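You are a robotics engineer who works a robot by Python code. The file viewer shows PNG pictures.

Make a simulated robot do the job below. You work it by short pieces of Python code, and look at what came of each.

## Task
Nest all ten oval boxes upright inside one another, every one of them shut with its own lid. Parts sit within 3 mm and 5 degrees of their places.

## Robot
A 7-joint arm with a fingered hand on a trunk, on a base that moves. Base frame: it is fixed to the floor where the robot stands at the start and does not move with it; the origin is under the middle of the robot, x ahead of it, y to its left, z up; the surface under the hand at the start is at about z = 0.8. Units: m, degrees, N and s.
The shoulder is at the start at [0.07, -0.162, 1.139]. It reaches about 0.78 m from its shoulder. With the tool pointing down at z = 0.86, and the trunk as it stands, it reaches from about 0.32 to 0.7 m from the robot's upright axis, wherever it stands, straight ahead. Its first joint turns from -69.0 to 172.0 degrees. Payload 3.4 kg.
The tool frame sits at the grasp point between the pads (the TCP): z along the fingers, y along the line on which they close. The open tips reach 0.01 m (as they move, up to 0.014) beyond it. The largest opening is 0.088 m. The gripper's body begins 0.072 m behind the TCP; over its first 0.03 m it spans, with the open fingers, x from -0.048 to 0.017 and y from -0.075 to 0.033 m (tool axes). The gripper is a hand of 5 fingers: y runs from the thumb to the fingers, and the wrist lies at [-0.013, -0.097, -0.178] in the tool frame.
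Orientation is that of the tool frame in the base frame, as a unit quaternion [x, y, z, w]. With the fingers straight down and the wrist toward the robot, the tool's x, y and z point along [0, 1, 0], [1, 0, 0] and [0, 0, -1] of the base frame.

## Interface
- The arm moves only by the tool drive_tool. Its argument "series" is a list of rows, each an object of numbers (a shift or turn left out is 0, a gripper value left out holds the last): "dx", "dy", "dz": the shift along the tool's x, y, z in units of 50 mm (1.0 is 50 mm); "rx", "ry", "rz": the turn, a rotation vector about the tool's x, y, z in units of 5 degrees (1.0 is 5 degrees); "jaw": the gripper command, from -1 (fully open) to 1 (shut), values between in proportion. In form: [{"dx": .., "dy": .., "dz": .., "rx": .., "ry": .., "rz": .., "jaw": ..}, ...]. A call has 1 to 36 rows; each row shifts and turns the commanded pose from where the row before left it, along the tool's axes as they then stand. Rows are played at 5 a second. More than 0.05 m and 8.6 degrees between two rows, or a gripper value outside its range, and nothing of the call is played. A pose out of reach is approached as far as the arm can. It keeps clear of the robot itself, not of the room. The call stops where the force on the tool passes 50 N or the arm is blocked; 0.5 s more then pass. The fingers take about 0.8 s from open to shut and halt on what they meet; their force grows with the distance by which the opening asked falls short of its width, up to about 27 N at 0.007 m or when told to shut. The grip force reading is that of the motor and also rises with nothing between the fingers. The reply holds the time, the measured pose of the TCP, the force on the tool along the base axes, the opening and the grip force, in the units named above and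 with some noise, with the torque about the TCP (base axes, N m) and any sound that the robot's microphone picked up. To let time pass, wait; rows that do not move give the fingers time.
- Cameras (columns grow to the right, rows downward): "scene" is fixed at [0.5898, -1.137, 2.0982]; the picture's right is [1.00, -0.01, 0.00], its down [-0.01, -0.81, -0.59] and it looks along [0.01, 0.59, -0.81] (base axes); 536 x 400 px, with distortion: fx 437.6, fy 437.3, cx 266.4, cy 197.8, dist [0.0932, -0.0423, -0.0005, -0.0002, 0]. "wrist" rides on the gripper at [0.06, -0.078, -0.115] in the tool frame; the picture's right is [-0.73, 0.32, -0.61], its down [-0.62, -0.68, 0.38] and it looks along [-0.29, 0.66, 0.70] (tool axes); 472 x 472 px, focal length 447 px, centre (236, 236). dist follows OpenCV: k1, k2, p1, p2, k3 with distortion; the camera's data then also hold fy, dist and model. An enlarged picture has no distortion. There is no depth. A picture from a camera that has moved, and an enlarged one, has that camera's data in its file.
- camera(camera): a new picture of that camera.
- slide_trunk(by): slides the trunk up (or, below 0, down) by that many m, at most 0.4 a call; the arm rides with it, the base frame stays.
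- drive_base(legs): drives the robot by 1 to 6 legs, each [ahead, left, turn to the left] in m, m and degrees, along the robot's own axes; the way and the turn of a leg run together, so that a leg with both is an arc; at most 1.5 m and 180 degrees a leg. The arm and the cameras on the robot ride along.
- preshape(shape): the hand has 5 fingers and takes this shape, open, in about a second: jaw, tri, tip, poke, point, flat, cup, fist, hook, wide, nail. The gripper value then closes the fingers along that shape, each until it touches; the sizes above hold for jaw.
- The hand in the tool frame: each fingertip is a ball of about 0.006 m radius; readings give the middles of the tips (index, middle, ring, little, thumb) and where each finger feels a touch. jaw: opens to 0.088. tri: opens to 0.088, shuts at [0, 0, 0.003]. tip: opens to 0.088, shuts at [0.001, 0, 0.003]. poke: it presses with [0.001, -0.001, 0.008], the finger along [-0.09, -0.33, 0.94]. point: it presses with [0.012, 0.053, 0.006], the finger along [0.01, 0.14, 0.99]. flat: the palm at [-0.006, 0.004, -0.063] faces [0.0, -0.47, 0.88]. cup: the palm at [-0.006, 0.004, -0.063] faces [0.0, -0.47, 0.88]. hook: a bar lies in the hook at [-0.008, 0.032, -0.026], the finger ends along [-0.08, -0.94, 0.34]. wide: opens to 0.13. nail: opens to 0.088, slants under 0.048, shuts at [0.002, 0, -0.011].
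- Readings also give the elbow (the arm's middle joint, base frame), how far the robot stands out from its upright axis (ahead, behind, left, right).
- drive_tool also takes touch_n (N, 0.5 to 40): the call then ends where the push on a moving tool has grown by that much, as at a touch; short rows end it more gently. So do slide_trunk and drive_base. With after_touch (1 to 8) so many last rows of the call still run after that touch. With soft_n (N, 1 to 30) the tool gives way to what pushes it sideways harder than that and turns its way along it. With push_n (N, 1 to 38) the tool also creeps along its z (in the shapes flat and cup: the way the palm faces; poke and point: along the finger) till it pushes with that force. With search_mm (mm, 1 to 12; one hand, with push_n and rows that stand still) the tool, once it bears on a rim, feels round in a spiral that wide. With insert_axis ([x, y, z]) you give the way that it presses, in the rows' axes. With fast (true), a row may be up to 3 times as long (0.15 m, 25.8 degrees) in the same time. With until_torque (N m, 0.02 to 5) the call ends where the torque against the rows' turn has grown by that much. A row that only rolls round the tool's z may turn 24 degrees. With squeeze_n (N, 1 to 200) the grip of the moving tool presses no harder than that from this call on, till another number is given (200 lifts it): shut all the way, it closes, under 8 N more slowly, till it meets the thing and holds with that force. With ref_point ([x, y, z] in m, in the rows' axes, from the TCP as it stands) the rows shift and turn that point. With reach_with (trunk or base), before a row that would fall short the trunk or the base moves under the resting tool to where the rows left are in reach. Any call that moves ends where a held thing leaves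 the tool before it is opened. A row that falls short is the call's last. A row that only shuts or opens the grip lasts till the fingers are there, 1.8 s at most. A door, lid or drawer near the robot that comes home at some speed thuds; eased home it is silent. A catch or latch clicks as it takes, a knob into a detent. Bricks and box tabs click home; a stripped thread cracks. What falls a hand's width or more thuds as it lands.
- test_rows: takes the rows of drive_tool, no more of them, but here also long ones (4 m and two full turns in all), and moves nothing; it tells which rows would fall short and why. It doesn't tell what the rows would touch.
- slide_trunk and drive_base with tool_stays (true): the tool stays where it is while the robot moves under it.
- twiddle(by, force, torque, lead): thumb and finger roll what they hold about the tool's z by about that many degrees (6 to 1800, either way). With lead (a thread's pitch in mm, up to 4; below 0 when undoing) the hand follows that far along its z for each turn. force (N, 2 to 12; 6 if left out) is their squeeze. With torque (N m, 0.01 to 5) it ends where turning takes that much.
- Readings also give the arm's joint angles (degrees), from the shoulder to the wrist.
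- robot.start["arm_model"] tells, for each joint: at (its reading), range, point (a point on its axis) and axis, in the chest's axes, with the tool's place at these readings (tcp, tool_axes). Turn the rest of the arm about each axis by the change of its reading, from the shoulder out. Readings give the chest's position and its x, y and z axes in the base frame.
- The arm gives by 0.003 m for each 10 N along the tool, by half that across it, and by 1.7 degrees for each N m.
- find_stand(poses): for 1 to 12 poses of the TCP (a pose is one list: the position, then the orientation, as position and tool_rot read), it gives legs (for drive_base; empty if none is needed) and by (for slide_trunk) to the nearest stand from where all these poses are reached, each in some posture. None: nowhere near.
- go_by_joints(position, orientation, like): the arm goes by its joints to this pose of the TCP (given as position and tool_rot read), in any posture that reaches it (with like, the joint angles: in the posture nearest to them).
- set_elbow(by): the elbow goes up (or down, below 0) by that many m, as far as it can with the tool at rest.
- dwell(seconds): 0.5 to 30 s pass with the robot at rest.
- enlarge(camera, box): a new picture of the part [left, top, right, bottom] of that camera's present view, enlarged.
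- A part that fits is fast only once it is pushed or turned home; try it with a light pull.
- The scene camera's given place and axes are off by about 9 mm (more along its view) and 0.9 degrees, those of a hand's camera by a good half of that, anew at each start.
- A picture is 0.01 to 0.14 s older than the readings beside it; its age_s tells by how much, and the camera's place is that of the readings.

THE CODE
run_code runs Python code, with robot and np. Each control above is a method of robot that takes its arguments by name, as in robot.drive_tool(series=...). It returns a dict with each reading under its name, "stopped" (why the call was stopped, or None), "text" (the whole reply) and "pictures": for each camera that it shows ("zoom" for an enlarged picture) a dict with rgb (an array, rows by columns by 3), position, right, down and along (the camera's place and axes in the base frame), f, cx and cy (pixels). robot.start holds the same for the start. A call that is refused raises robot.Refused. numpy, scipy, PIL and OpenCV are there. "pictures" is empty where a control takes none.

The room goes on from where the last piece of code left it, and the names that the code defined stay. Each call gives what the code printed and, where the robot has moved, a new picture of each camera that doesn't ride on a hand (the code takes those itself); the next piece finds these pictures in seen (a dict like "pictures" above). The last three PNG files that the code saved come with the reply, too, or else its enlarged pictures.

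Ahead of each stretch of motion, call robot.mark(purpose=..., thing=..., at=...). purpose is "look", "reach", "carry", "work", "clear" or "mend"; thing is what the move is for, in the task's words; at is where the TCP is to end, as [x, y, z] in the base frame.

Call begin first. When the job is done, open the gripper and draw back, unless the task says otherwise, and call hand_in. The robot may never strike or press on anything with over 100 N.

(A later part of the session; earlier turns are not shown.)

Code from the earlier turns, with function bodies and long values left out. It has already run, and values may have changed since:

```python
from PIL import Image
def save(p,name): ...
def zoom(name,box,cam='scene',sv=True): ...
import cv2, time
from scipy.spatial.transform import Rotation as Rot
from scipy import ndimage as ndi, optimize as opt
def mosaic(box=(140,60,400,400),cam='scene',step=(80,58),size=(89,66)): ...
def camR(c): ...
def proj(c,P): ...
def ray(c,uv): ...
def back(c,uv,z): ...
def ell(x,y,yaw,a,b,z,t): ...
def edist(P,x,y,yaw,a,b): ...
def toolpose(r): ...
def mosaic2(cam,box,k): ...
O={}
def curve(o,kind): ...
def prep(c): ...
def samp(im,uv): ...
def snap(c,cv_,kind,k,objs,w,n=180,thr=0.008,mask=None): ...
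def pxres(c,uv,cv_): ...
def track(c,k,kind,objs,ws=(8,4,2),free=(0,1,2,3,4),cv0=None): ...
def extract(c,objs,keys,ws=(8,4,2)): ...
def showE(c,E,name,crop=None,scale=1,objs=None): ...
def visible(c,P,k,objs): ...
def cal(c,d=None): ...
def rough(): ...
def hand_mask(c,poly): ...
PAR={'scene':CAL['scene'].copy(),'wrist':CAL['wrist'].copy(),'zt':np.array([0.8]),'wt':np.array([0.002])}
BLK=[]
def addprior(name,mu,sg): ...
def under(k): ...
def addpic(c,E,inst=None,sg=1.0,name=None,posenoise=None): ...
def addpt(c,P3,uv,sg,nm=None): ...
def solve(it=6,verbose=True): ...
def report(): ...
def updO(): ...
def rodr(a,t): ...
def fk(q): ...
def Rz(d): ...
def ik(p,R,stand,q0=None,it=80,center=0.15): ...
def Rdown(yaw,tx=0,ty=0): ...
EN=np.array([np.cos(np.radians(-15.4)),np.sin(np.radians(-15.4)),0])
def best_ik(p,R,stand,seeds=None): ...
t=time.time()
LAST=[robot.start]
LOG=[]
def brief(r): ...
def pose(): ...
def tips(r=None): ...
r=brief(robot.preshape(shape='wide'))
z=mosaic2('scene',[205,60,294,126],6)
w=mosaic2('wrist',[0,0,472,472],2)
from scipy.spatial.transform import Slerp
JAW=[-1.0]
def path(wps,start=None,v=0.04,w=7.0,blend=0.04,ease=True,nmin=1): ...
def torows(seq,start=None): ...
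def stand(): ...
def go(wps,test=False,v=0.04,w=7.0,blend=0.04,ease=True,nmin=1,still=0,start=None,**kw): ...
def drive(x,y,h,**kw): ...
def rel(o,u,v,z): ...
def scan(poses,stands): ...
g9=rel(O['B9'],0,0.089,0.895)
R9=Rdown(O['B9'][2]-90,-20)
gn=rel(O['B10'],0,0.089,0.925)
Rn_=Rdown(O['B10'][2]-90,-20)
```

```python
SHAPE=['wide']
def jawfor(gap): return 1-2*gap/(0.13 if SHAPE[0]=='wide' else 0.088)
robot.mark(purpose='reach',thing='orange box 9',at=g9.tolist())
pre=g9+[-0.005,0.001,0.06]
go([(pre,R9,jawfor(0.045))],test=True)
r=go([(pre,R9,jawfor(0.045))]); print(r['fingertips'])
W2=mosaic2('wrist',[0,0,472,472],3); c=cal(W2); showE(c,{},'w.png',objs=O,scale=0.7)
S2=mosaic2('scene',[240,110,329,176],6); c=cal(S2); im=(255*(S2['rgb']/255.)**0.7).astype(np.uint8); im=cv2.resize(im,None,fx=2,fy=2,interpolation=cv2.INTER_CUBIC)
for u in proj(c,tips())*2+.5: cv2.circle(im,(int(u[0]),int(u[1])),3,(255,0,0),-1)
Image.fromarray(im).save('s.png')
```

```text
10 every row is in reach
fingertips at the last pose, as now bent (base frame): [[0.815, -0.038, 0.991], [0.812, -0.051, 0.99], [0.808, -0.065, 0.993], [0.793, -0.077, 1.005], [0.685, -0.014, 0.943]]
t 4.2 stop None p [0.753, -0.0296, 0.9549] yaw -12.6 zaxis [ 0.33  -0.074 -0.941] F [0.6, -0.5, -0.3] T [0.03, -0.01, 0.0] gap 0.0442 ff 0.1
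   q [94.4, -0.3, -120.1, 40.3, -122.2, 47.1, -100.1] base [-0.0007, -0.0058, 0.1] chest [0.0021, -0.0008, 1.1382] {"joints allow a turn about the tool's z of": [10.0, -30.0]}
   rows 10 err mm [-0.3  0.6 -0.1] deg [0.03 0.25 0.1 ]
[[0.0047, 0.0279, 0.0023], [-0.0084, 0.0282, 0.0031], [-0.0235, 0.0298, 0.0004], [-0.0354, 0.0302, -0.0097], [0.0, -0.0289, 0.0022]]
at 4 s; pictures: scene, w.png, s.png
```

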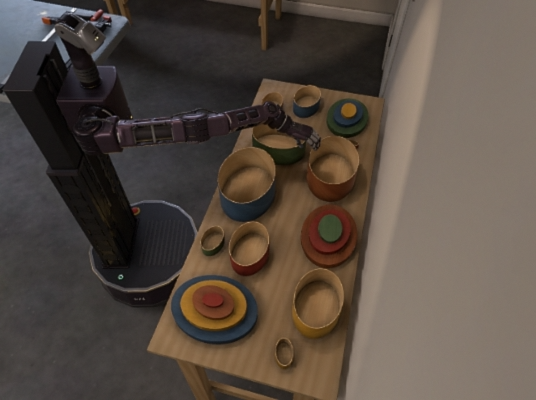

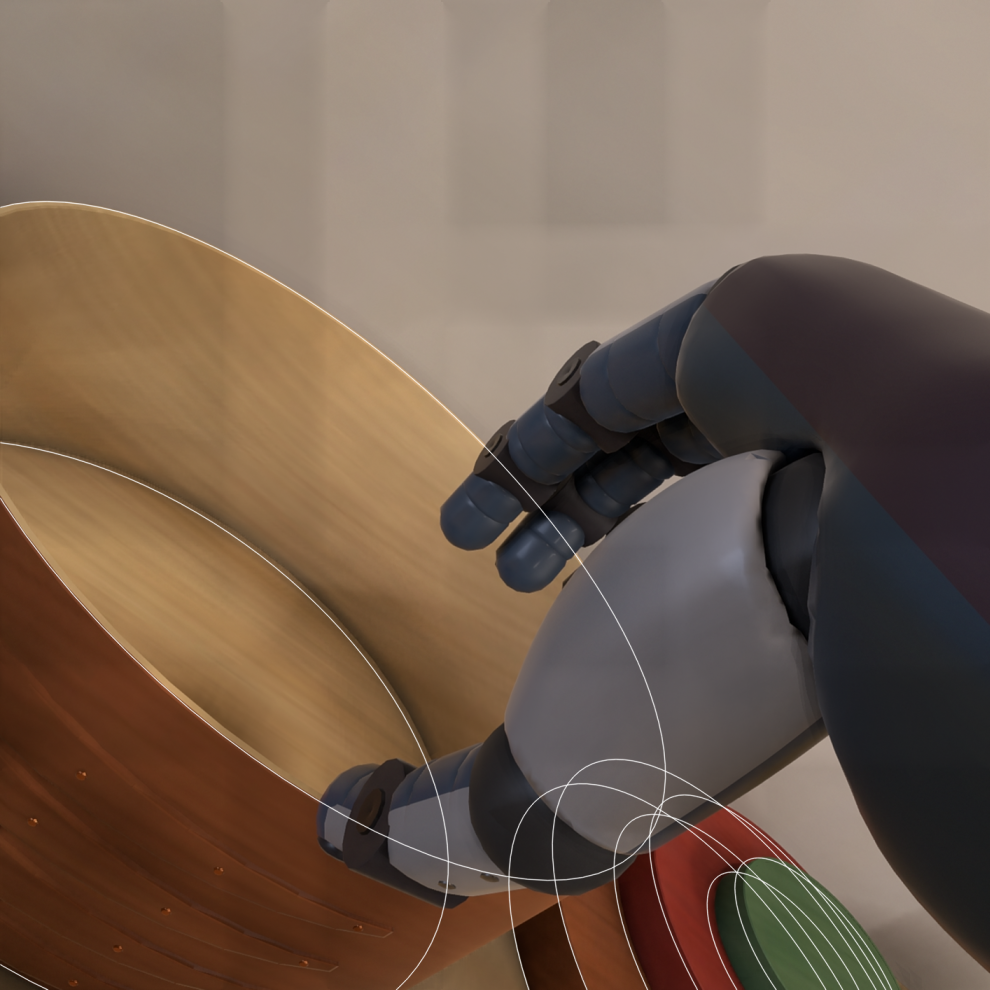

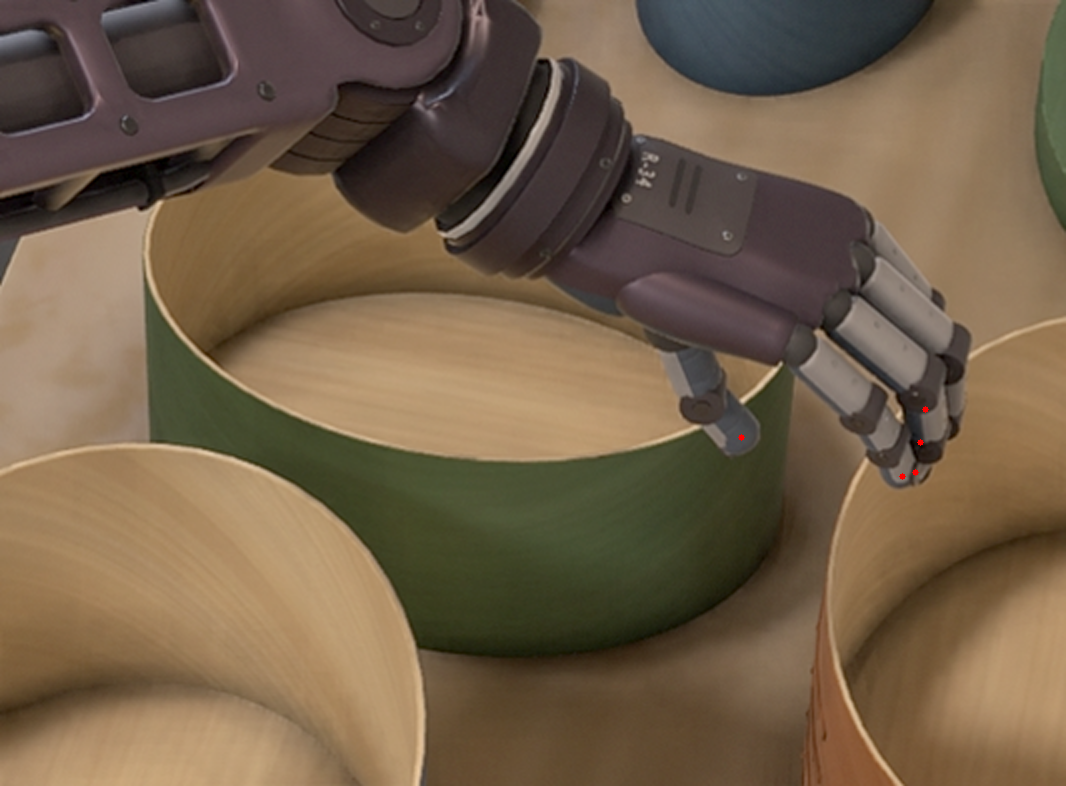

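```python
for i,b in enumerate(BLK):
    if b[3]=='priornW0': BLK.pop(i); break
PN=[.12]*3+[.0004]*3; addprior('nW0',[0]*6,PN)
k=1/0.7
W2['mask']=hand_mask(W2,np.array([(430,510),(490,410),(590,330),(780,240),(990,300),(990,990),(820,750),(660,850),(600,900),(460,920),(310,850),(310,780),(400,745),(495,715),(540,610),(490,590)])*k)
c=cal(W2); E2=extract(c,O,['B9','L3','L6','L9'],ws=(12,5,2)); E2={a:b for a,b in E2.items() if a[0] in('B9','L3')}; print({a:len(b) for a,b in E2.items()}); showE(c,E2,'w.png',scale=0.7)
addpic(W2,E2,name='W2',posenoise=PN,sg=1.5)
T2=tips()
addpt(W2,T2[0],np.array([472,518])*k,4,'W2'); addpt(W2,T2[1],np.array([529,560])*k,4,'W2')
addpt(S2,T2[4],np.array([738,435])/2-.25,1.5); addpt(S2,T2[3],np.array([899,470])/2-.25,2)
SD=solve(5); updO(); report()
for ns,fn,rob,l in BLK:
    r=fn(PAR)
    if np.sqrt(np.mean(r**2))>0.7: print(l,np.round(np.sqrt(np.mean(r**2)),2),np.round(r[:6],1))
```

```text
{('B9', 'ro'): 68, ('B9', 'ri'): 66, ('L3', 'to'): 100, ('L3', 'bo'): 37}
cost 333.7
scene [-0.7048  0.1974  0.1622  0.0049 -0.0094  0.    ] +- [0.0431 0.0928 0.0967 0.0028 0.0013 0.0032]
wrist [-0.17   -0.3612 -0.3223  0.0055  0.0037 -0.0039] +- [0.1176 0.1182 0.1138 0.0004 0.0004 0.0007]
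zt [0.8007] +- [0.0008]
wt [0.0017] +- [0.0001]
B1 [9.440000e-01 1.102000e-01 1.735776e+02] L,W,H [54.9 32.9 19.2] [0.9 0.8]
B2 [ 0.6462 -0.7224 90.5716] L,W,H [77.7 51.3 31.4] [1.5 1.5]
B3 [ 0.4143 -0.3476 65.2078] L,W,H [100.1  69.6  41. ] [0.8 0.9]
B4 [ 0.6256  0.3272 71.5846] L,W,H [123.1  88.6  51. ] [1.  1.1]
B5 [ 0.7759  0.3485 61.6075] L,W,H [145.8 106.3  61.2] [1.  1.1]
B6 [ 0.5407 -0.3872 73.3188] L,W,H [169.4 125.1  72.1] [0.8 0.9]
B7 [ 0.7512 -0.5812 70.8602] L,W,H [192.5 143.5  82.5] [1.3 1.1]
B8 [6.493000e-01 9.580000e-02 1.650764e+02] L,W,H [215.1 161.7  92.6] [0.5 0.5]
B9 [ 8.46200e-01 -5.09000e-02  7.72481e+01] L,W,H [238.3 180.3 103.1] [0.6 0.5]
B10 [ 0.5289 -0.1277 75.5275] L,W,H [261.2 198.6 113.7] [0.5 0.4]
L1 [  0.4357  -0.5831 170.8641] L,W,H [63.  41.3 11. ] [1.2 1.4]
L2 [ 0.9453  0.2695 77.5783] L,W,H [86.6 60.1 12.8] [1.  1.1]
L3 [ 0.8136 -0.3205 82.0172] L,W,H [109.   78.6  14.4] [0.8 0.8]
L4 [  0.4358  -0.5835 154.9848] L,W,H [132.   96.4  16.2] [1.2 1.4]
L5 [ 0.9451  0.2685 62.2521] L,W,H [155.1 115.6  17.6] [1.  1.1]
L6 [ 0.8135 -0.321  65.7613] L,W,H [177.5 133.6  20.1] [0.8 0.8]
L7 [  0.436   -0.5838 169.1312] L,W,H [201.2 152.1  21.4] [1.2 1.3]
L8 [ 0.9449  0.2677 70.649 ] L,W,H [223.6 170.3  22.2] [1.  1.1]
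L9 [ 0.8135 -0.321  74.5405] L,W,H [246.4 189.1  24.1] [0.8 0.7]
L10 [  0.4361  -0.5839 164.3673] L,W,H [269.7 207.4  25. ] [1.2 1.3]
priorwrist 0.9 [-0.4 -0.9 -0.8  1.4  0.9 -0.6]
W0B9bo 0.83 [-2.8 -2.4 -1.4 -1.4 -1.6  0.3]
W0L9to 2.35 [-0.6 -0.6  0.  -0.1 -0.3  0. ]
pt 1.33 [1.5 1.1]
pt 1.07 [-0.6 -1.4]
pt 1.08 [-1.5 -0.3]
pt 1.09 [-0.6 -1.4]
priorbW2 0.98 [1.]
pt 1.38 [-1.9  0.4]
at 4 s; pictures: w.png
```

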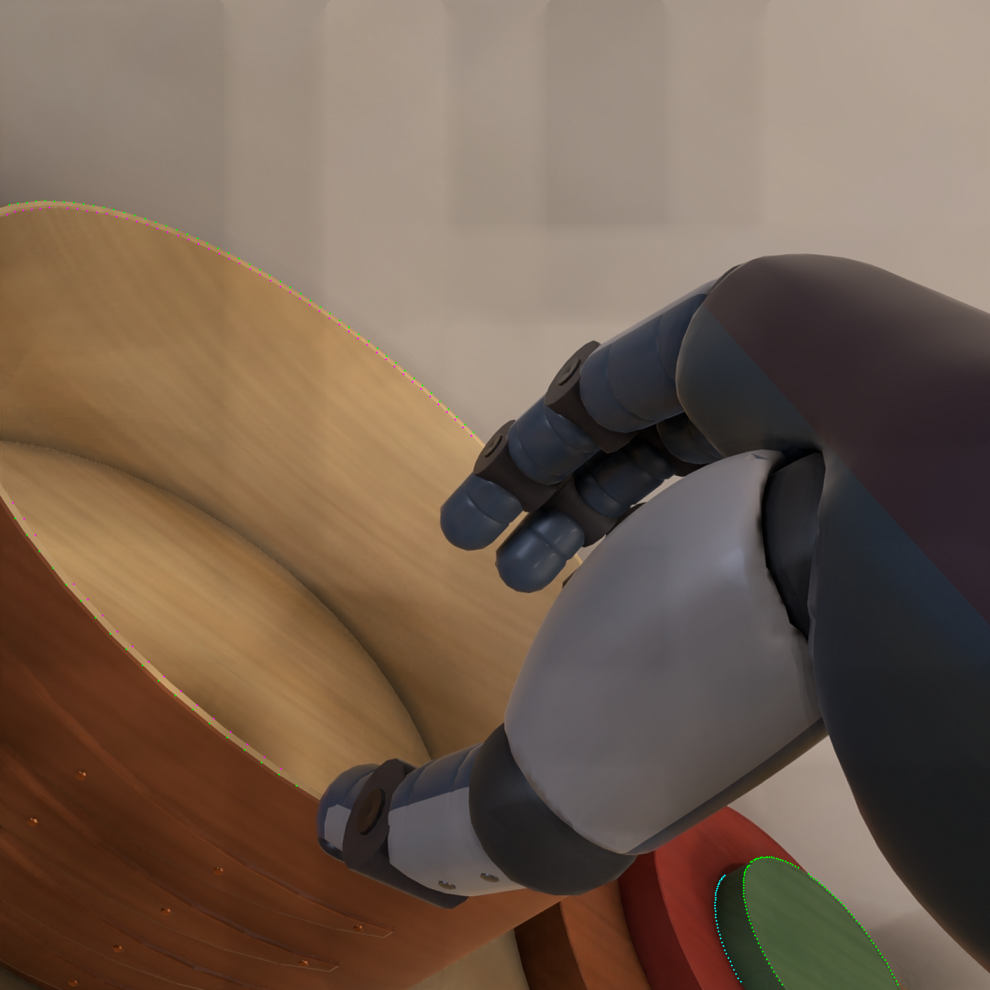

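```python
g9=rel(O['B9'],0,0.0893+0.001,0.8945); R9=Rdown(O['B9'][2]-90,-20)
r=go([(g9,R9,jawfor(0.026))],v=0.025)
def grip(j,n=1,**kw):
    r=robot.drive_tool(series=[dict(jaw=float(j))]*n,**kw); JAW[0]=j; brief(r); print('   tips',r['fingertips']); return r
r=grip(1.0); print(r['text'])
def scene_at(p,half=(60,45),k=6,name='s.png',objs=None,gamma=0.75,scale=1.5,mark=True):
    raw=robot.start['pictures']['scene']; u=proj(cal(dict(raw,cam='scene')),p)[0]
    Sx=mosaic2('scene',[u[0]-half[0],u[1]-half[1],u[0]+half[0],u[1]+half[1]],k); c=cal(Sx)
    if name:
        v=dict(c); v['rgb']=(255*(Sx['rgb']/255.)**gamma).astype(np.uint8)
        if mark:
            for u in proj(c,tips()): cv2.circle(v['rgb'],(int(round(u[0])),int(round(u[1]))),1,(255,0,0),-1)
        showE(v,{},name,objs=objs,scale=scale)
    return c
def wrist(k=2,name='w.png',objs=None,gamma=0.75,scale=1):
    Wx=mosaic2('wrist',[0,0,472,472],k); c=cal(Wx)
    if name:
        v=dict(c); v['rgb']=(255*(Wx['rgb']/255.)**gamma).astype(np.uint8); showE(v,{},name,objs=objs,scale=scale)
    return c
c=scene_at(g9+[0.05,0,-.02],objs={'B9':O['B9']}); w=wrist()
```

```text
t 5.8 stop None p [0.7579, -0.0296, 0.897] yaw -12.7 zaxis [ 0.338 -0.073 -0.938] F [0.2, -0.7, 0.7] T [0.01, -0.01, 0.02] gap 0.023 ff 0.0
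   q [84.1, -4.4, -116.3, 27.5, -129.0, 41.5, -101.4] base [-0.0007, -0.0058, 0.1] chest [0.0012, -0.0007, 1.1398] {"joints allow a turn about the tool's z of": [0.0, -30.0]}
   rows 5 err mm [-0.3  1.4  2.5] deg [ 0.14 -0.25  0.09]
t 7.2 stop None p [0.7578, -0.0298, 0.8971] yaw -12.5 zaxis [ 0.337 -0.078 -0.938] F [1.0, -0.5, 1.0] T [-0.18, 0.07, 0.06] gap 0.0 ff 27.0
   q [84.1, -4.4, -116.3, 27.5, -128.8, 41.6, -101.8] base [-0.0007, -0.0058, 0.1] chest [0.0013, -0.0007, 1.1398] {'mean force': [0.68, 0.33, 0.51], 'touch': [[0.0057, 0.0015, 0.0029], [-0.0081, 0.0021, 0.002], [-0.023, 0.0037, -0.0022], [-0.0369, 0.0063, -0.0061], [-0.0006, -0.0021, 0.003]], "joints allow a turn about the tool's z of": [0.0, -30.0]}
   tips [[0.0047, 0.0043, 0.0048], [-0.0079, 0.0041, 0.0029], [-0.0227, 0.0086, -0.0014], [-0.0365, 0.0071, -0.0101], [0.0015, -0.0051, 0.0016]]
time_s: 7.2
position: [0.7578, -0.0298, 0.8971]
tool_rot: [0.768, 0.616, 0.109, 0.138]
wrist_force: [1.0, -0.5, 1.0]
mean force: [0.68, 0.33, 0.51]
torque: [-0.18, 0.07, 0.06]
finger_gap: 0.0
finger_force: 27.0
shape: wide
fingertips: [[0.0047, 0.0043, 0.0048], [-0.0079, 0.0041, 0.0029], [-0.0227, 0.0086, -0.0014], [-0.0365, 0.0071, -0.0101], [0.0015, -0.0051, 0.0016]]
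touch: [[0.0057, 0.0015, 0.0029], [-0.0081, 0.0021, 0.002], [-0.023, 0.0037, -0.0022], [-0.0369, 0.0063, -0.0061], [-0.0006, -0.0021, 0.003]]
joint angles: [84.1, -4.4, -116.3, 27.5, -128.8, 41.6, -101.8]
elbow: [0.3704, -0.1134, 1.0969]
joints allow a turn about the tool's z of: [0.0, -30.0]
trunk travel left (down, up): [-0.625, 0.315]
robot x, y, heading: [-0.0007, -0.0058, 0.1]
stands out: [0.787, 0.261, 0.261, 0.261]
chest position: [0.0013, -0.0007, 1.1398]
chest axes: [[1.0, 0.0, -0.0014], [0.0, 1.0, 0.0007], [0.0014, -0.0007, 1.0]]
at 7 s; pictures: scene, s.png, w.png
```

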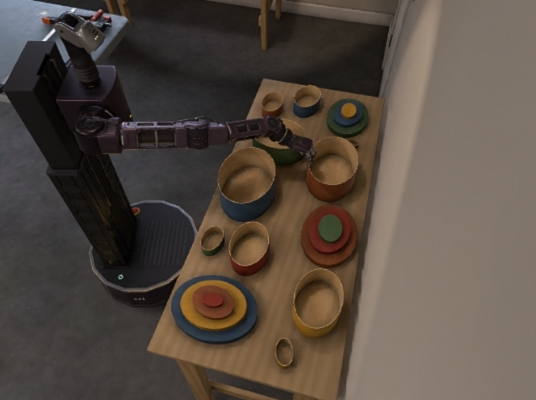

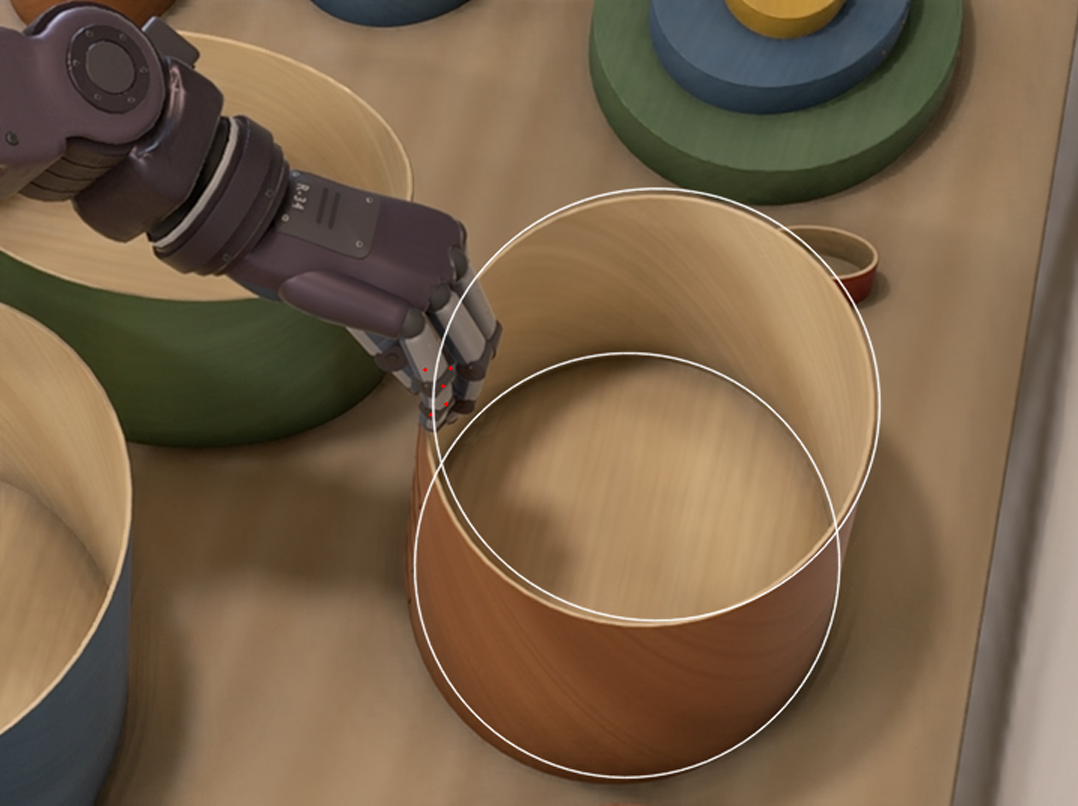

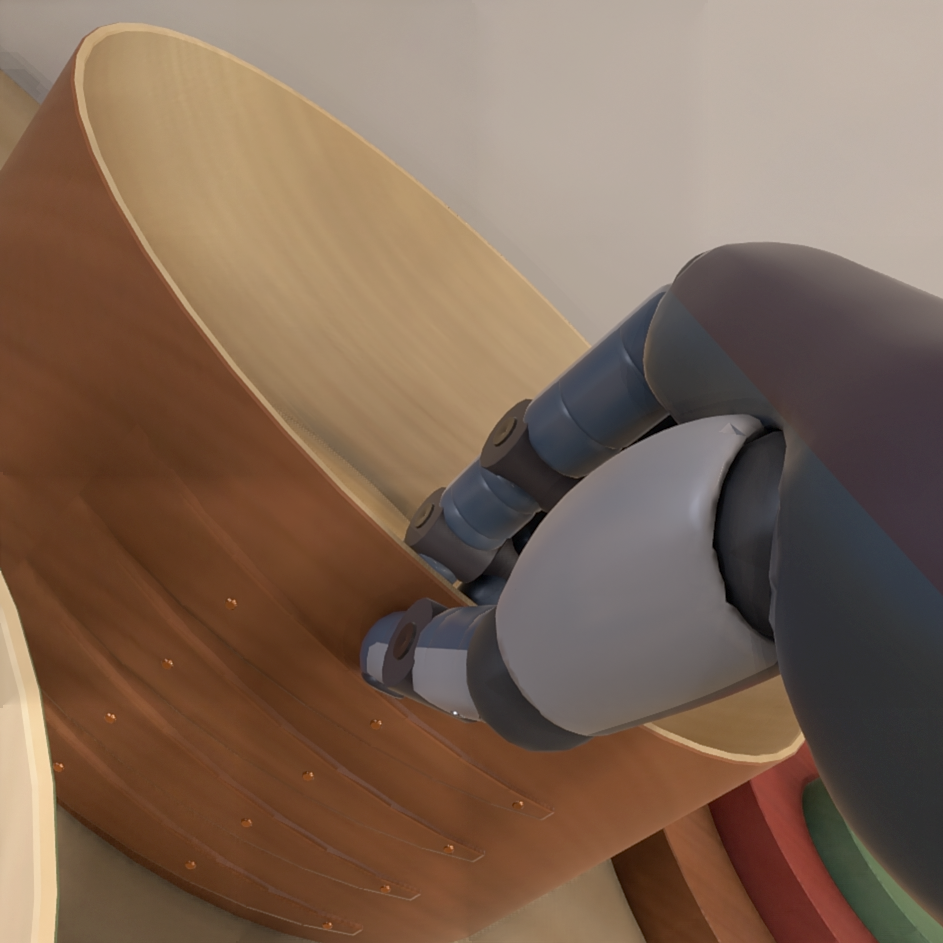

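```python
def inframe(c,t,R):
    o=dict(c); o['position']=R.T@(c['position']-t)
    for a in('right','down','along'): o[a]=R.T@c[a]
    return o
def fit6(cams,k,t,R,ws=(25,12,6,3,2),objs=None,kinds=None,prior=(0.01,5),show=None):
    """6-dof pose of object k (origin: middle of its underside, x along its length)"""
    a,b,h=PAR['s'+k]; o=np.array([0,0,0,a,b,0,h]); t=np.array(t,float); t0,R0=t.copy(),R.copy()
    kinds=kinds or (['ro','ri','bo'] if k[0]=='B' else ['to','bo'])
    for w in ws:
        obs=[]
        for c in cams:
            ci=inframe(c,t,R)
            for kd in kinds:
                if kd=='ri' and w>6: continue
                uv=snap(ci,curve(o,kd),kd,k,{},w)
                if objs and len(uv):
                    P=back(ci,uv,curve(o,kd)[5])@R.T+t; uv=uv[visible(c,P,k,objs)]
                if len(uv): obs.append((c,kd,uv))
        def tr(p): return t+p[:3],Rot.from_rotvec(p[3:]).as_matrix()@R
        def f(p):
            t2,R2=tr(p)
            return np.concatenate([(pxres(inframe(c,t2,R2),uv,curve(o,kd))-{'ro':.3,'ri':-.3}.get(kd,0))/(2 if kd=='bo' else 1)/(2 if c['cam']=='wrist' else 1) for c,kd,uv in obs]+[(t2-t0)/prior[0],np.degrees(Rot.from_matrix(R2@R0.T).as_rotvec())/prior[1]])
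        s=opt.least_squares(f,np.zeros(6),x_scale=[.001]*3+[.01]*3,loss='cauchy',f_scale=max(w/5,0.6)); t,R=tr(s.x)
    res=s.fun[:-6]; print('fit',k,'t',np.round(t,4),'yaw %.1f'%(np.degrees(np.arctan2(R[1,0],R[0,0]))%180),'up',np.round(R[:,2],3),'tilt %.1f'%np.degrees(np.arccos(R[2,2])),'inl',int((np.abs(res)<1).sum()),'/',len(res))
    if show:
        for c,nm in zip(cams,show): draw6(c,k,t,R,nm)
    return t,R
def draw6(c,k,t,R,nm,scale=None):
    a,b,h=PAR['s'+k]; v=inframe(c,t,R); v['rgb']=(255*(c['rgb']/255.)**.75).astype(np.uint8)
    showE(v,{},nm,objs={k:np.array([0,0,0,a,b,0,h])},scale=scale or min(1.5,1100/c['rgb'].shape[1]))
def opose(k): o=O[k]; return np.array([o[0],o[1],o[5]]),Rz(o[2])
def hold(t,R): p,Q=pose(); return Q.T@(t-p),Q.T@R
def held(H): p,Q=pose(); return p+Q@H[0],Q@H[1]
def toolfor(H,t,R): Q=R@H[1].T; return t-Q@H[0],Q
H=hold(*opose('B9'))
robot.mark(purpose='carry',thing='orange box 9',at=[0.44,-0.105,0.93])
p,R=pose(); r=go([(p+[-0.003,0,0.03],R9)],v=0.01,still=3); print(r['fingertips'],r['mean force'])
c=scene_at(g9+[0.05,0,-.0],name=None); w=wrist(name=None)
t9,Q9=fit6([c],'B9',*held(H),show=['s.png']); draw6(w,'B9',t9,Q9,'w.png')
```

```text
t 9.5 stop None p [0.7555, -0.0303, 0.9251] yaw -13.2 zaxis [ 0.336 -0.075 -0.939] F [-0.6, 0.2, -1.3] T [0.04, 0.11, 0.01] gap 0.0 ff 27.1
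   q [87.2, -0.5, -109.8, 35.9, -133.2, 47.7, -101.7] base [-0.0007, -0.0058, 0.1] chest [0.0016, -0.0008, 1.1397] {'mean force': [0.05, 0.05, -1.32], 'touch': [[0.0054, 0.0053, -0.0004], [-0.0104, 0.0015, 0.0023], [-0.0223, 0.0036, -0.0031], None, [0.0005, -0.0009, 0.0026]], "joints allow a turn about the tool's z of": [10.0, -30.0]}
   rows 9 err mm [ 0.7 -0.5 -2. ] deg [ 0.14 -0.19 -0.33]
[[0.0037, 0.0055, 0.0044], [-0.0123, 0.004, 0.0031], [-0.0225, 0.0047, -0.0015], [-0.0359, 0.0046, -0.0115], [0.0021, -0.0039, 0.0008]] [0.05, 0.05, -1.32]
fit B9 t [ 0.86   -0.1146  0.8718] yaw 96.1 up [-0.351  0.039  0.936] tilt 20.7 inl 325 / 330
at 10 s; pictures: scene, s.png, w.png
```

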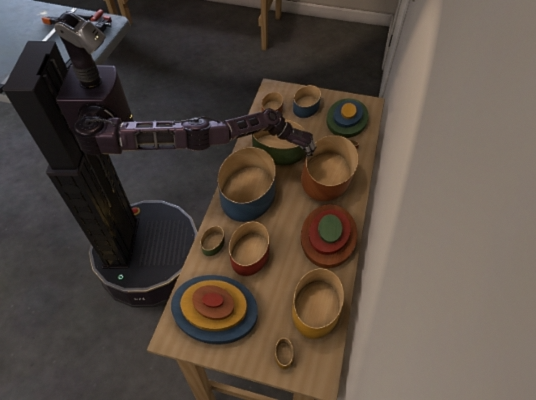

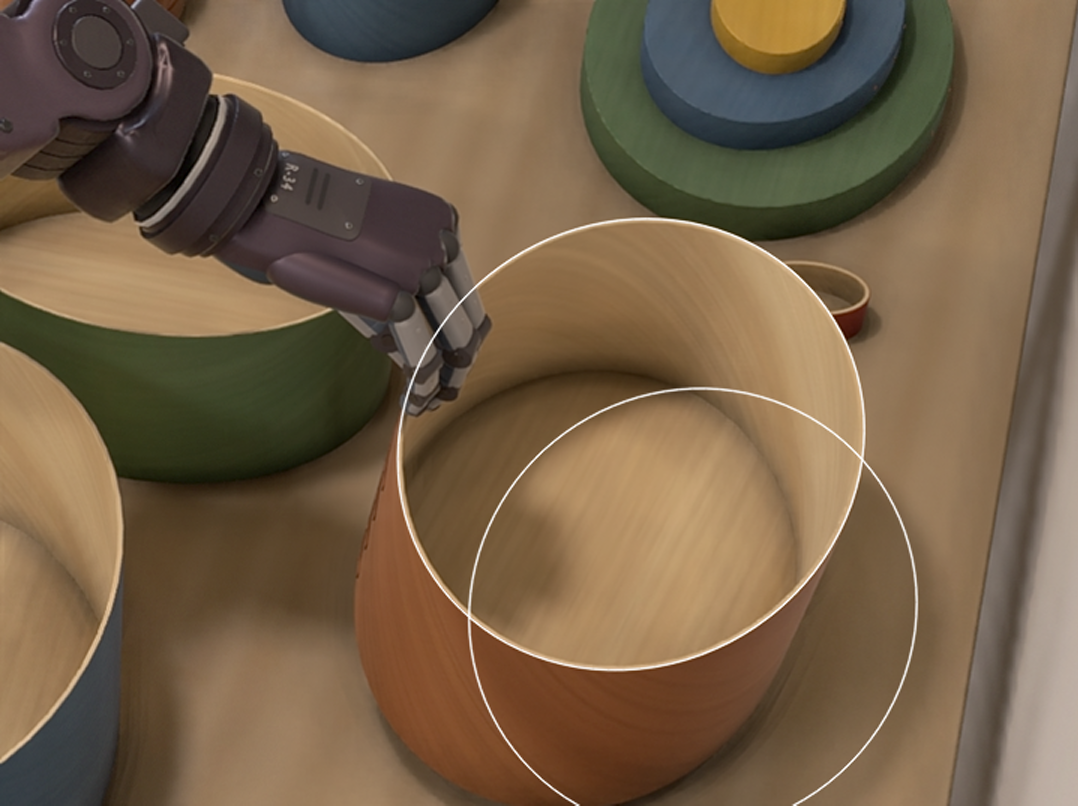

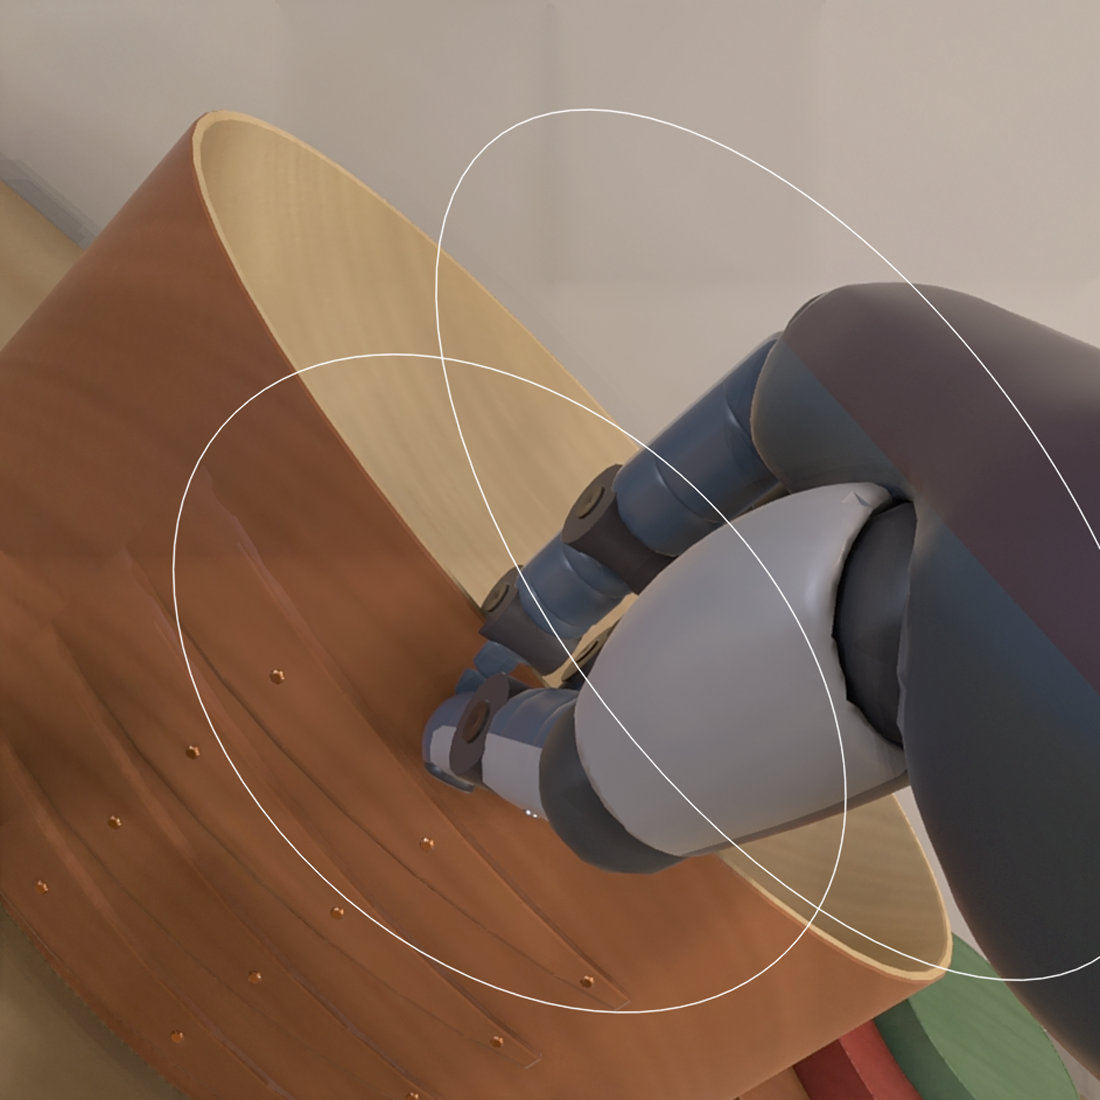

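```python
def about(t,R,pivot,rv): Q=Rot.from_rotvec(rv).as_matrix(); return pivot+Q@(t-pivot),Q@R
t0,Q0=held(H); ax=Q0[:,0]
for ang in(6,9,12):
    ti,Qi=about(t0,Q0,pose()[0],np.radians(ang)*ax)
    t9,Q9=fit6([c],'B9',ti,Qi,ws=(20,10,5,3,2),prior=(0.002,1.5))
draw6(c,'B9',t9,Q9,'s.png'); draw6(w,'B9',t9,Q9,'w.png')
a,b,h=PAR['sB9']; P=ell(0,0,0,a,b,0,np.linspace(0,6.3,100))@Q9.T+t9; print(P[:,2].min(),P[:,2].max())
print('tips in box frame',np.round(((tips()-t9)@Q9-[0,b,h])*1000,1))
```

```text
fit B9 t [ 0.8253 -0.0665  0.8252] yaw 63.8 up [ 0.095 -0.08   0.992] tilt 7.2 inl 364 / 369
fit B9 t [ 0.8253 -0.0666  0.8253] yaw 63.8 up [ 0.096 -0.08   0.992] tilt 7.2 inl 364 / 369
fit B9 t [ 0.8253 -0.0663  0.825 ] yaw 63.8 up [ 0.096 -0.081  0.992] tilt 7.2 inl 365 / 371
0.8134768235614557 0.8365647419401497
tips in box frame [[  9.5  -5.9 -15.1]
 [ -6.5  -7.6 -13.7]
 [-16.5  -8.4  -8.8]
 [-30.1  -6.9   0.8]
 [  5.6   3.5 -16. ]]
at 10 s; pictures: s.png, w.png
```

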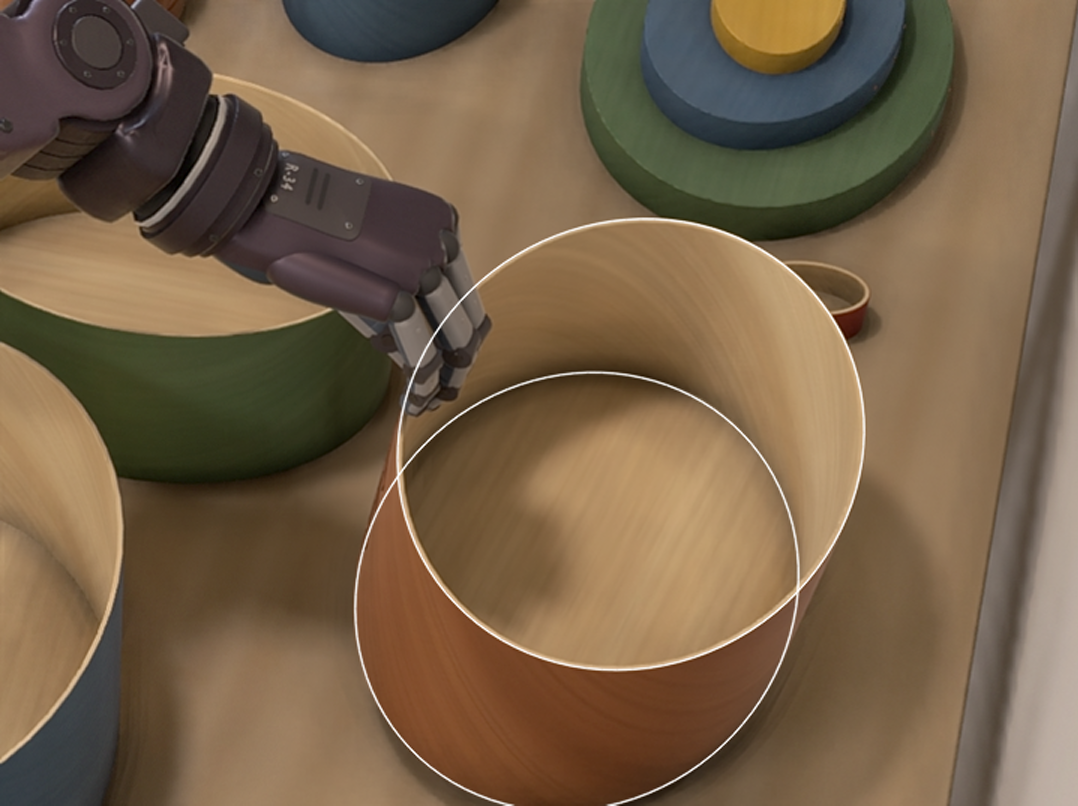

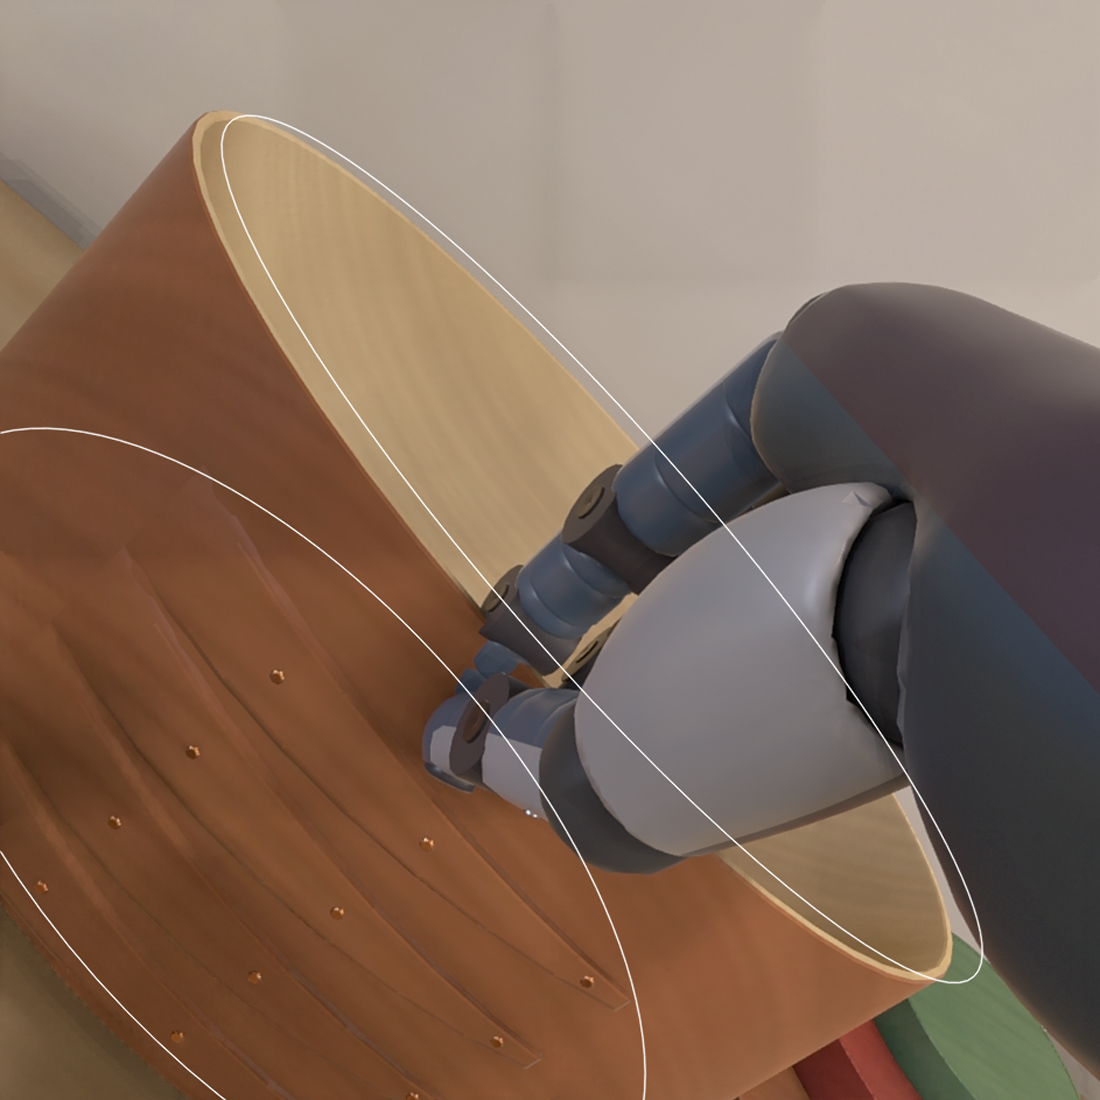

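```python
def automask(c):
    """hand pixels in a wrist picture: grey, blue-grey or purple (low saturation or blue), connected to the right edge"""
    im=cv2.GaussianBlur(c['rgb'].astype(np.float32),(0,0),1.5); r_,g_,b_=im[...,0],im[...,1],im[...,2]
    m=((b_>0.88*g_)&(b_>0.72*r_)).astype(np.uint8); m=cv2.morphologyEx(m,cv2.MORPH_OPEN,np.ones((3,3)))
    return m
c=scene_at(g9+[0.05,0,-.0],name=None); w=wrist(name=None)
d=(t9-c['position']); d/=np.linalg.norm(d)
w['mask']=hand_mask(w,np.array([(470,610),(520,560),(620,450),(770,320),(880,270),(1100,330),(1100,1100),(900,790),(720,865),(620,885),(410,790),(410,700)])*943/1100)
t9b,Q9b=fit6([c,w],'B9',t9+d*0.005,Q9,ws=(16,10,5,3,2),prior=(0.003,2),show=['s.png','w.png'])
P=ell(0,0,0,a,b,0,np.linspace(0,6.3,100))@Q9b.T+t9b; print(P[:,2].min(),P[:,2].max())
print('tips in box frame',np.round(((tips()-t9b)@Q9b-[0,b,h])*1000,1))
H=hold(t9b,Q9b); tp,tQ=toolfor(H,np.r_[O['B10'][:2],0.83],Rz(O['B10'][2])); print(tp,np.round(tQ,3))
```

```text
fit B9 t [ 0.8262 -0.0619  0.821 ] yaw 63.6 up [ 0.098 -0.088  0.991] tilt 7.5 inl 561 / 577
0.808879295646387 0.8331416079908962
tips in box frame [[  5.6  -6.1 -11.2]
 [-10.4  -7.9  -9.8]
 [-20.3  -8.7  -4.8]
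 [-33.9  -7.1   4.9]
 [  1.7   3.2 -12.2]]
[ 0.44202055 -0.10470648  0.92353109] [[ 0.025  0.893  0.449]
 [ 0.998  0.005 -0.065]
 [-0.06   0.449 -0.891]]
at 10 s; pictures: s.png, w.png
```

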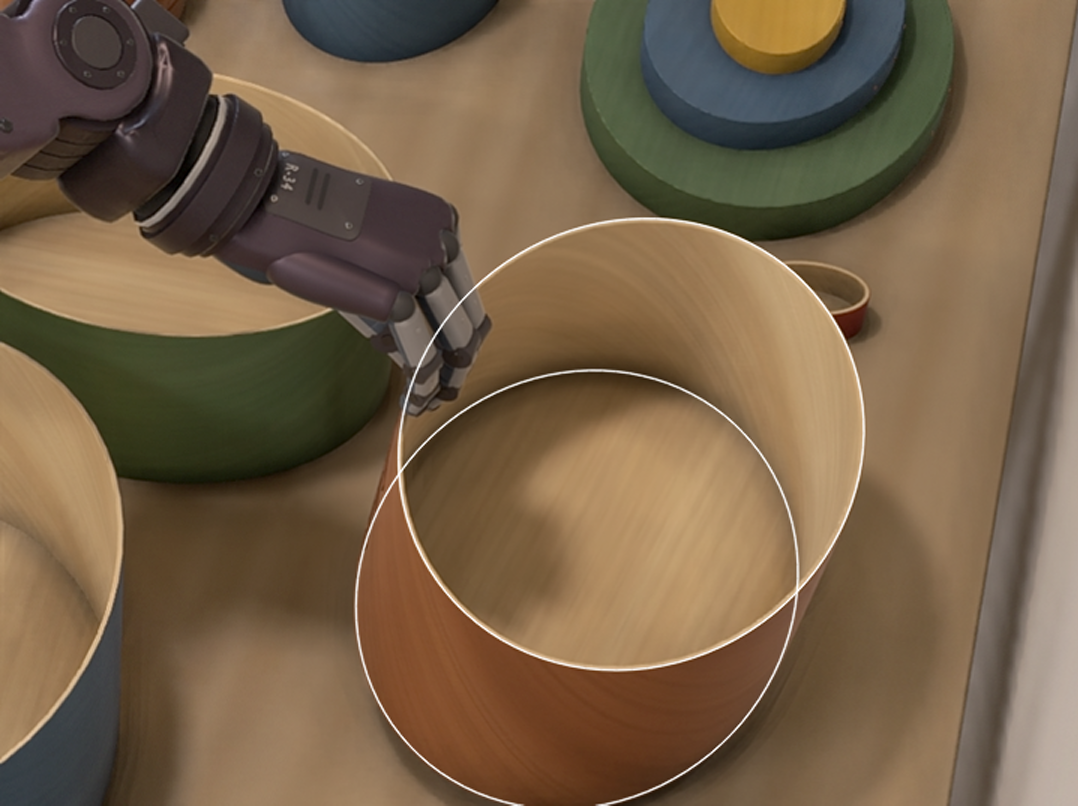

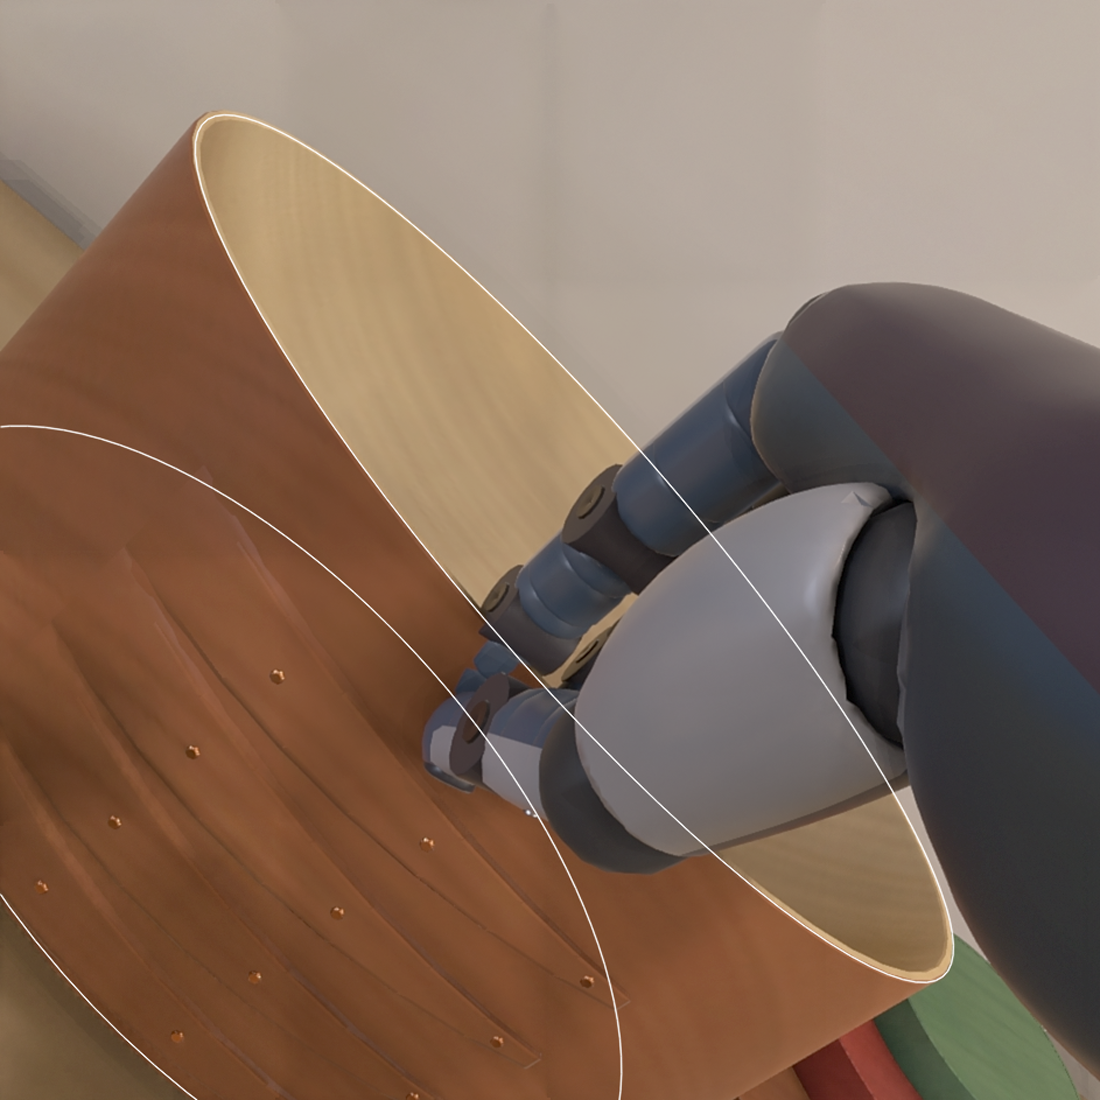

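```python
CMD=[None]
def cmd(): return CMD[0] if CMD[0] is not None else pose()
def go(wps,test=False,v=0.04,w=7.0,blend=0.04,ease=True,nmin=1,still=0,free=True,**kw):
    start=cmd(); seq=path(wps,start=start,v=v,w=w,blend=blend,ease=ease,nmin=nmin); rows=torows(seq,start)+[dict(dx=0.0) for _ in range(still)]
    if test: print(len(rows),robot.test_rows(series=rows[:36])['text'].split('\nfingertips')[0]); return
    for i in range(0,len(rows),36):
        r=robot.drive_tool(series=rows[i:i+36],**kw)
        if r['stopped']: break
    JAW[0]=seq[-1][2]; brief(r); p,R=pose(); e=p-seq[-1][0]; er=Rot.from_matrix(R@seq[-1][1].T).as_rotvec()
    print('   rows',len(rows),'err mm',np.round(e*1000,1),'deg',np.round(np.degrees(er),2))
    if r['stopped'] or any(k in kw for k in('push_n','soft_n')): CMD[0]=(p,R)
    else:
        g=0.5 if free else 0; CMD[0]=(seq[-1][0]+g*e*(np.linalg.norm(e)<0.002),Rot.from_rotvec(g*er*(np.linalg.norm(er)<0.012)).as_matrix()@seq[-1][1])
    return r
_drive=drive
def drive(*a,**k): r=_drive(*a,**k); CMD[0]=None; return r
def trunk(by,**k): r=brief(robot.slide_trunk(by=float(by),**k)); CMD[0]=None; return r
up=toolfor(H,np.r_[0.80,-0.09,0.935],Rz(O['B10'][2])); print(up[0])
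over=toolfor(H,np.r_[O['B10'][:2],0.935],Rz(O['B10'][2])); low=toolfor(H,np.r_[O['B10'][:2],0.826],Rz(O['B10'][2]))
dd=over[0]-up[0]; print(dd)
scan([over,low],[(dd[0],dd[1],0,1.139)]); scan([up],[(0,0,0,1.139)])
p,R=pose(); go([(p+[-0.004,0,0.05],R),up],v=0.025,test=True)
```

```text
[ 0.71309845 -0.06701455  1.02853109]
[-0.2710779  -0.03769193  0.        ]
[-0.271 -0.038  0.     1.139] [23.  8.] n=-0.251
[0.    0.    0.    1.139] [23.] n=0.000
8 every row is in reach
at 10 s; pictures: scene
```

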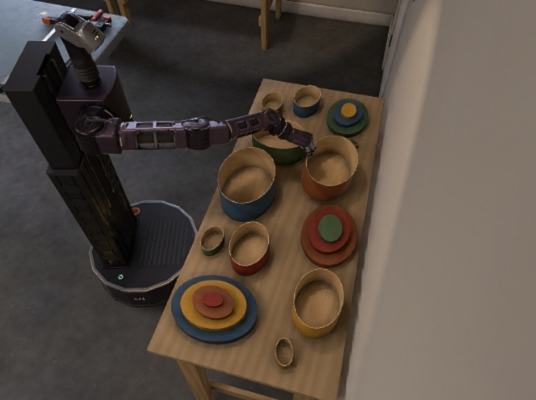

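```python
up=toolfor(H,np.r_[0.80,-0.11,0.937],Rz(O['B10'][2])); over=toolfor(H,np.r_[O['B10'][:2],0.937],Rz(O['B10'][2])); dd=over[0]-up[0]
p,R=pose(); r=go([(p+[-0.004,0,0.05],R),up],v=0.022,w=4)
c=scene_at(held(H)[0]+[0,0,.06],name=None); w=wrist(name=None); w['mask']=WMASK=hand_mask(w,np.array([(470,610),(520,560),(620,450),(770,320),(880,270),(1100,330),(1100,1100),(900,790),(720,865),(620,885),(410,790),(410,700)])*943/1100)
t9,Q9=fit6([c,w],'B9',*held(H),ws=(16,10,5,3,2),prior=(0.003,2),show=['s.png','w.png']); print(LAST[0]['touch'])
```

```text
t 11.9 stop None p [0.7138, -0.0874, 1.0313] yaw 0.3 zaxis [ 0.448 -0.069 -0.892] F [0.0, 0.0, -1.8] T [0.04, 0.13, -0.01] gap 0.0 ff 26.7
   q [103.1, 24.2, -111.2, 77.6, -140.9, 51.4, -99.1] base [-0.0007, -0.0058, 0.1] chest [0.0012, -0.0014, 1.14] {'touch': [[0.0061, 0.0049, -0.0004], [-0.0071, 0.0025, 0.002], [-0.0221, 0.0025, -0.002], [-0.038, 0.0034, -0.0063], [-0.0003, -0.0026, 0.0025]], "joints allow a turn about the tool's z of": [80.0, -30.0]}
   rows 9 err mm [ 0.7 -0.4  0.8] deg [-0.18  0.06 -0.09]
fit B9 t [ 0.8027 -0.1104  0.9394] yaw 79.1 up [-0.015  0.037  0.999] tilt 2.3 inl 505 / 514
[[0.0061, 0.0049, -0.0004], [-0.0071, 0.0025, 0.002], [-0.0221, 0.0025, -0.002], [-0.038, 0.0034, -0.0063], [-0.0003, -0.0026, 0.0025]]
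at 12 s; pictures: scene, s.png, w.png
```

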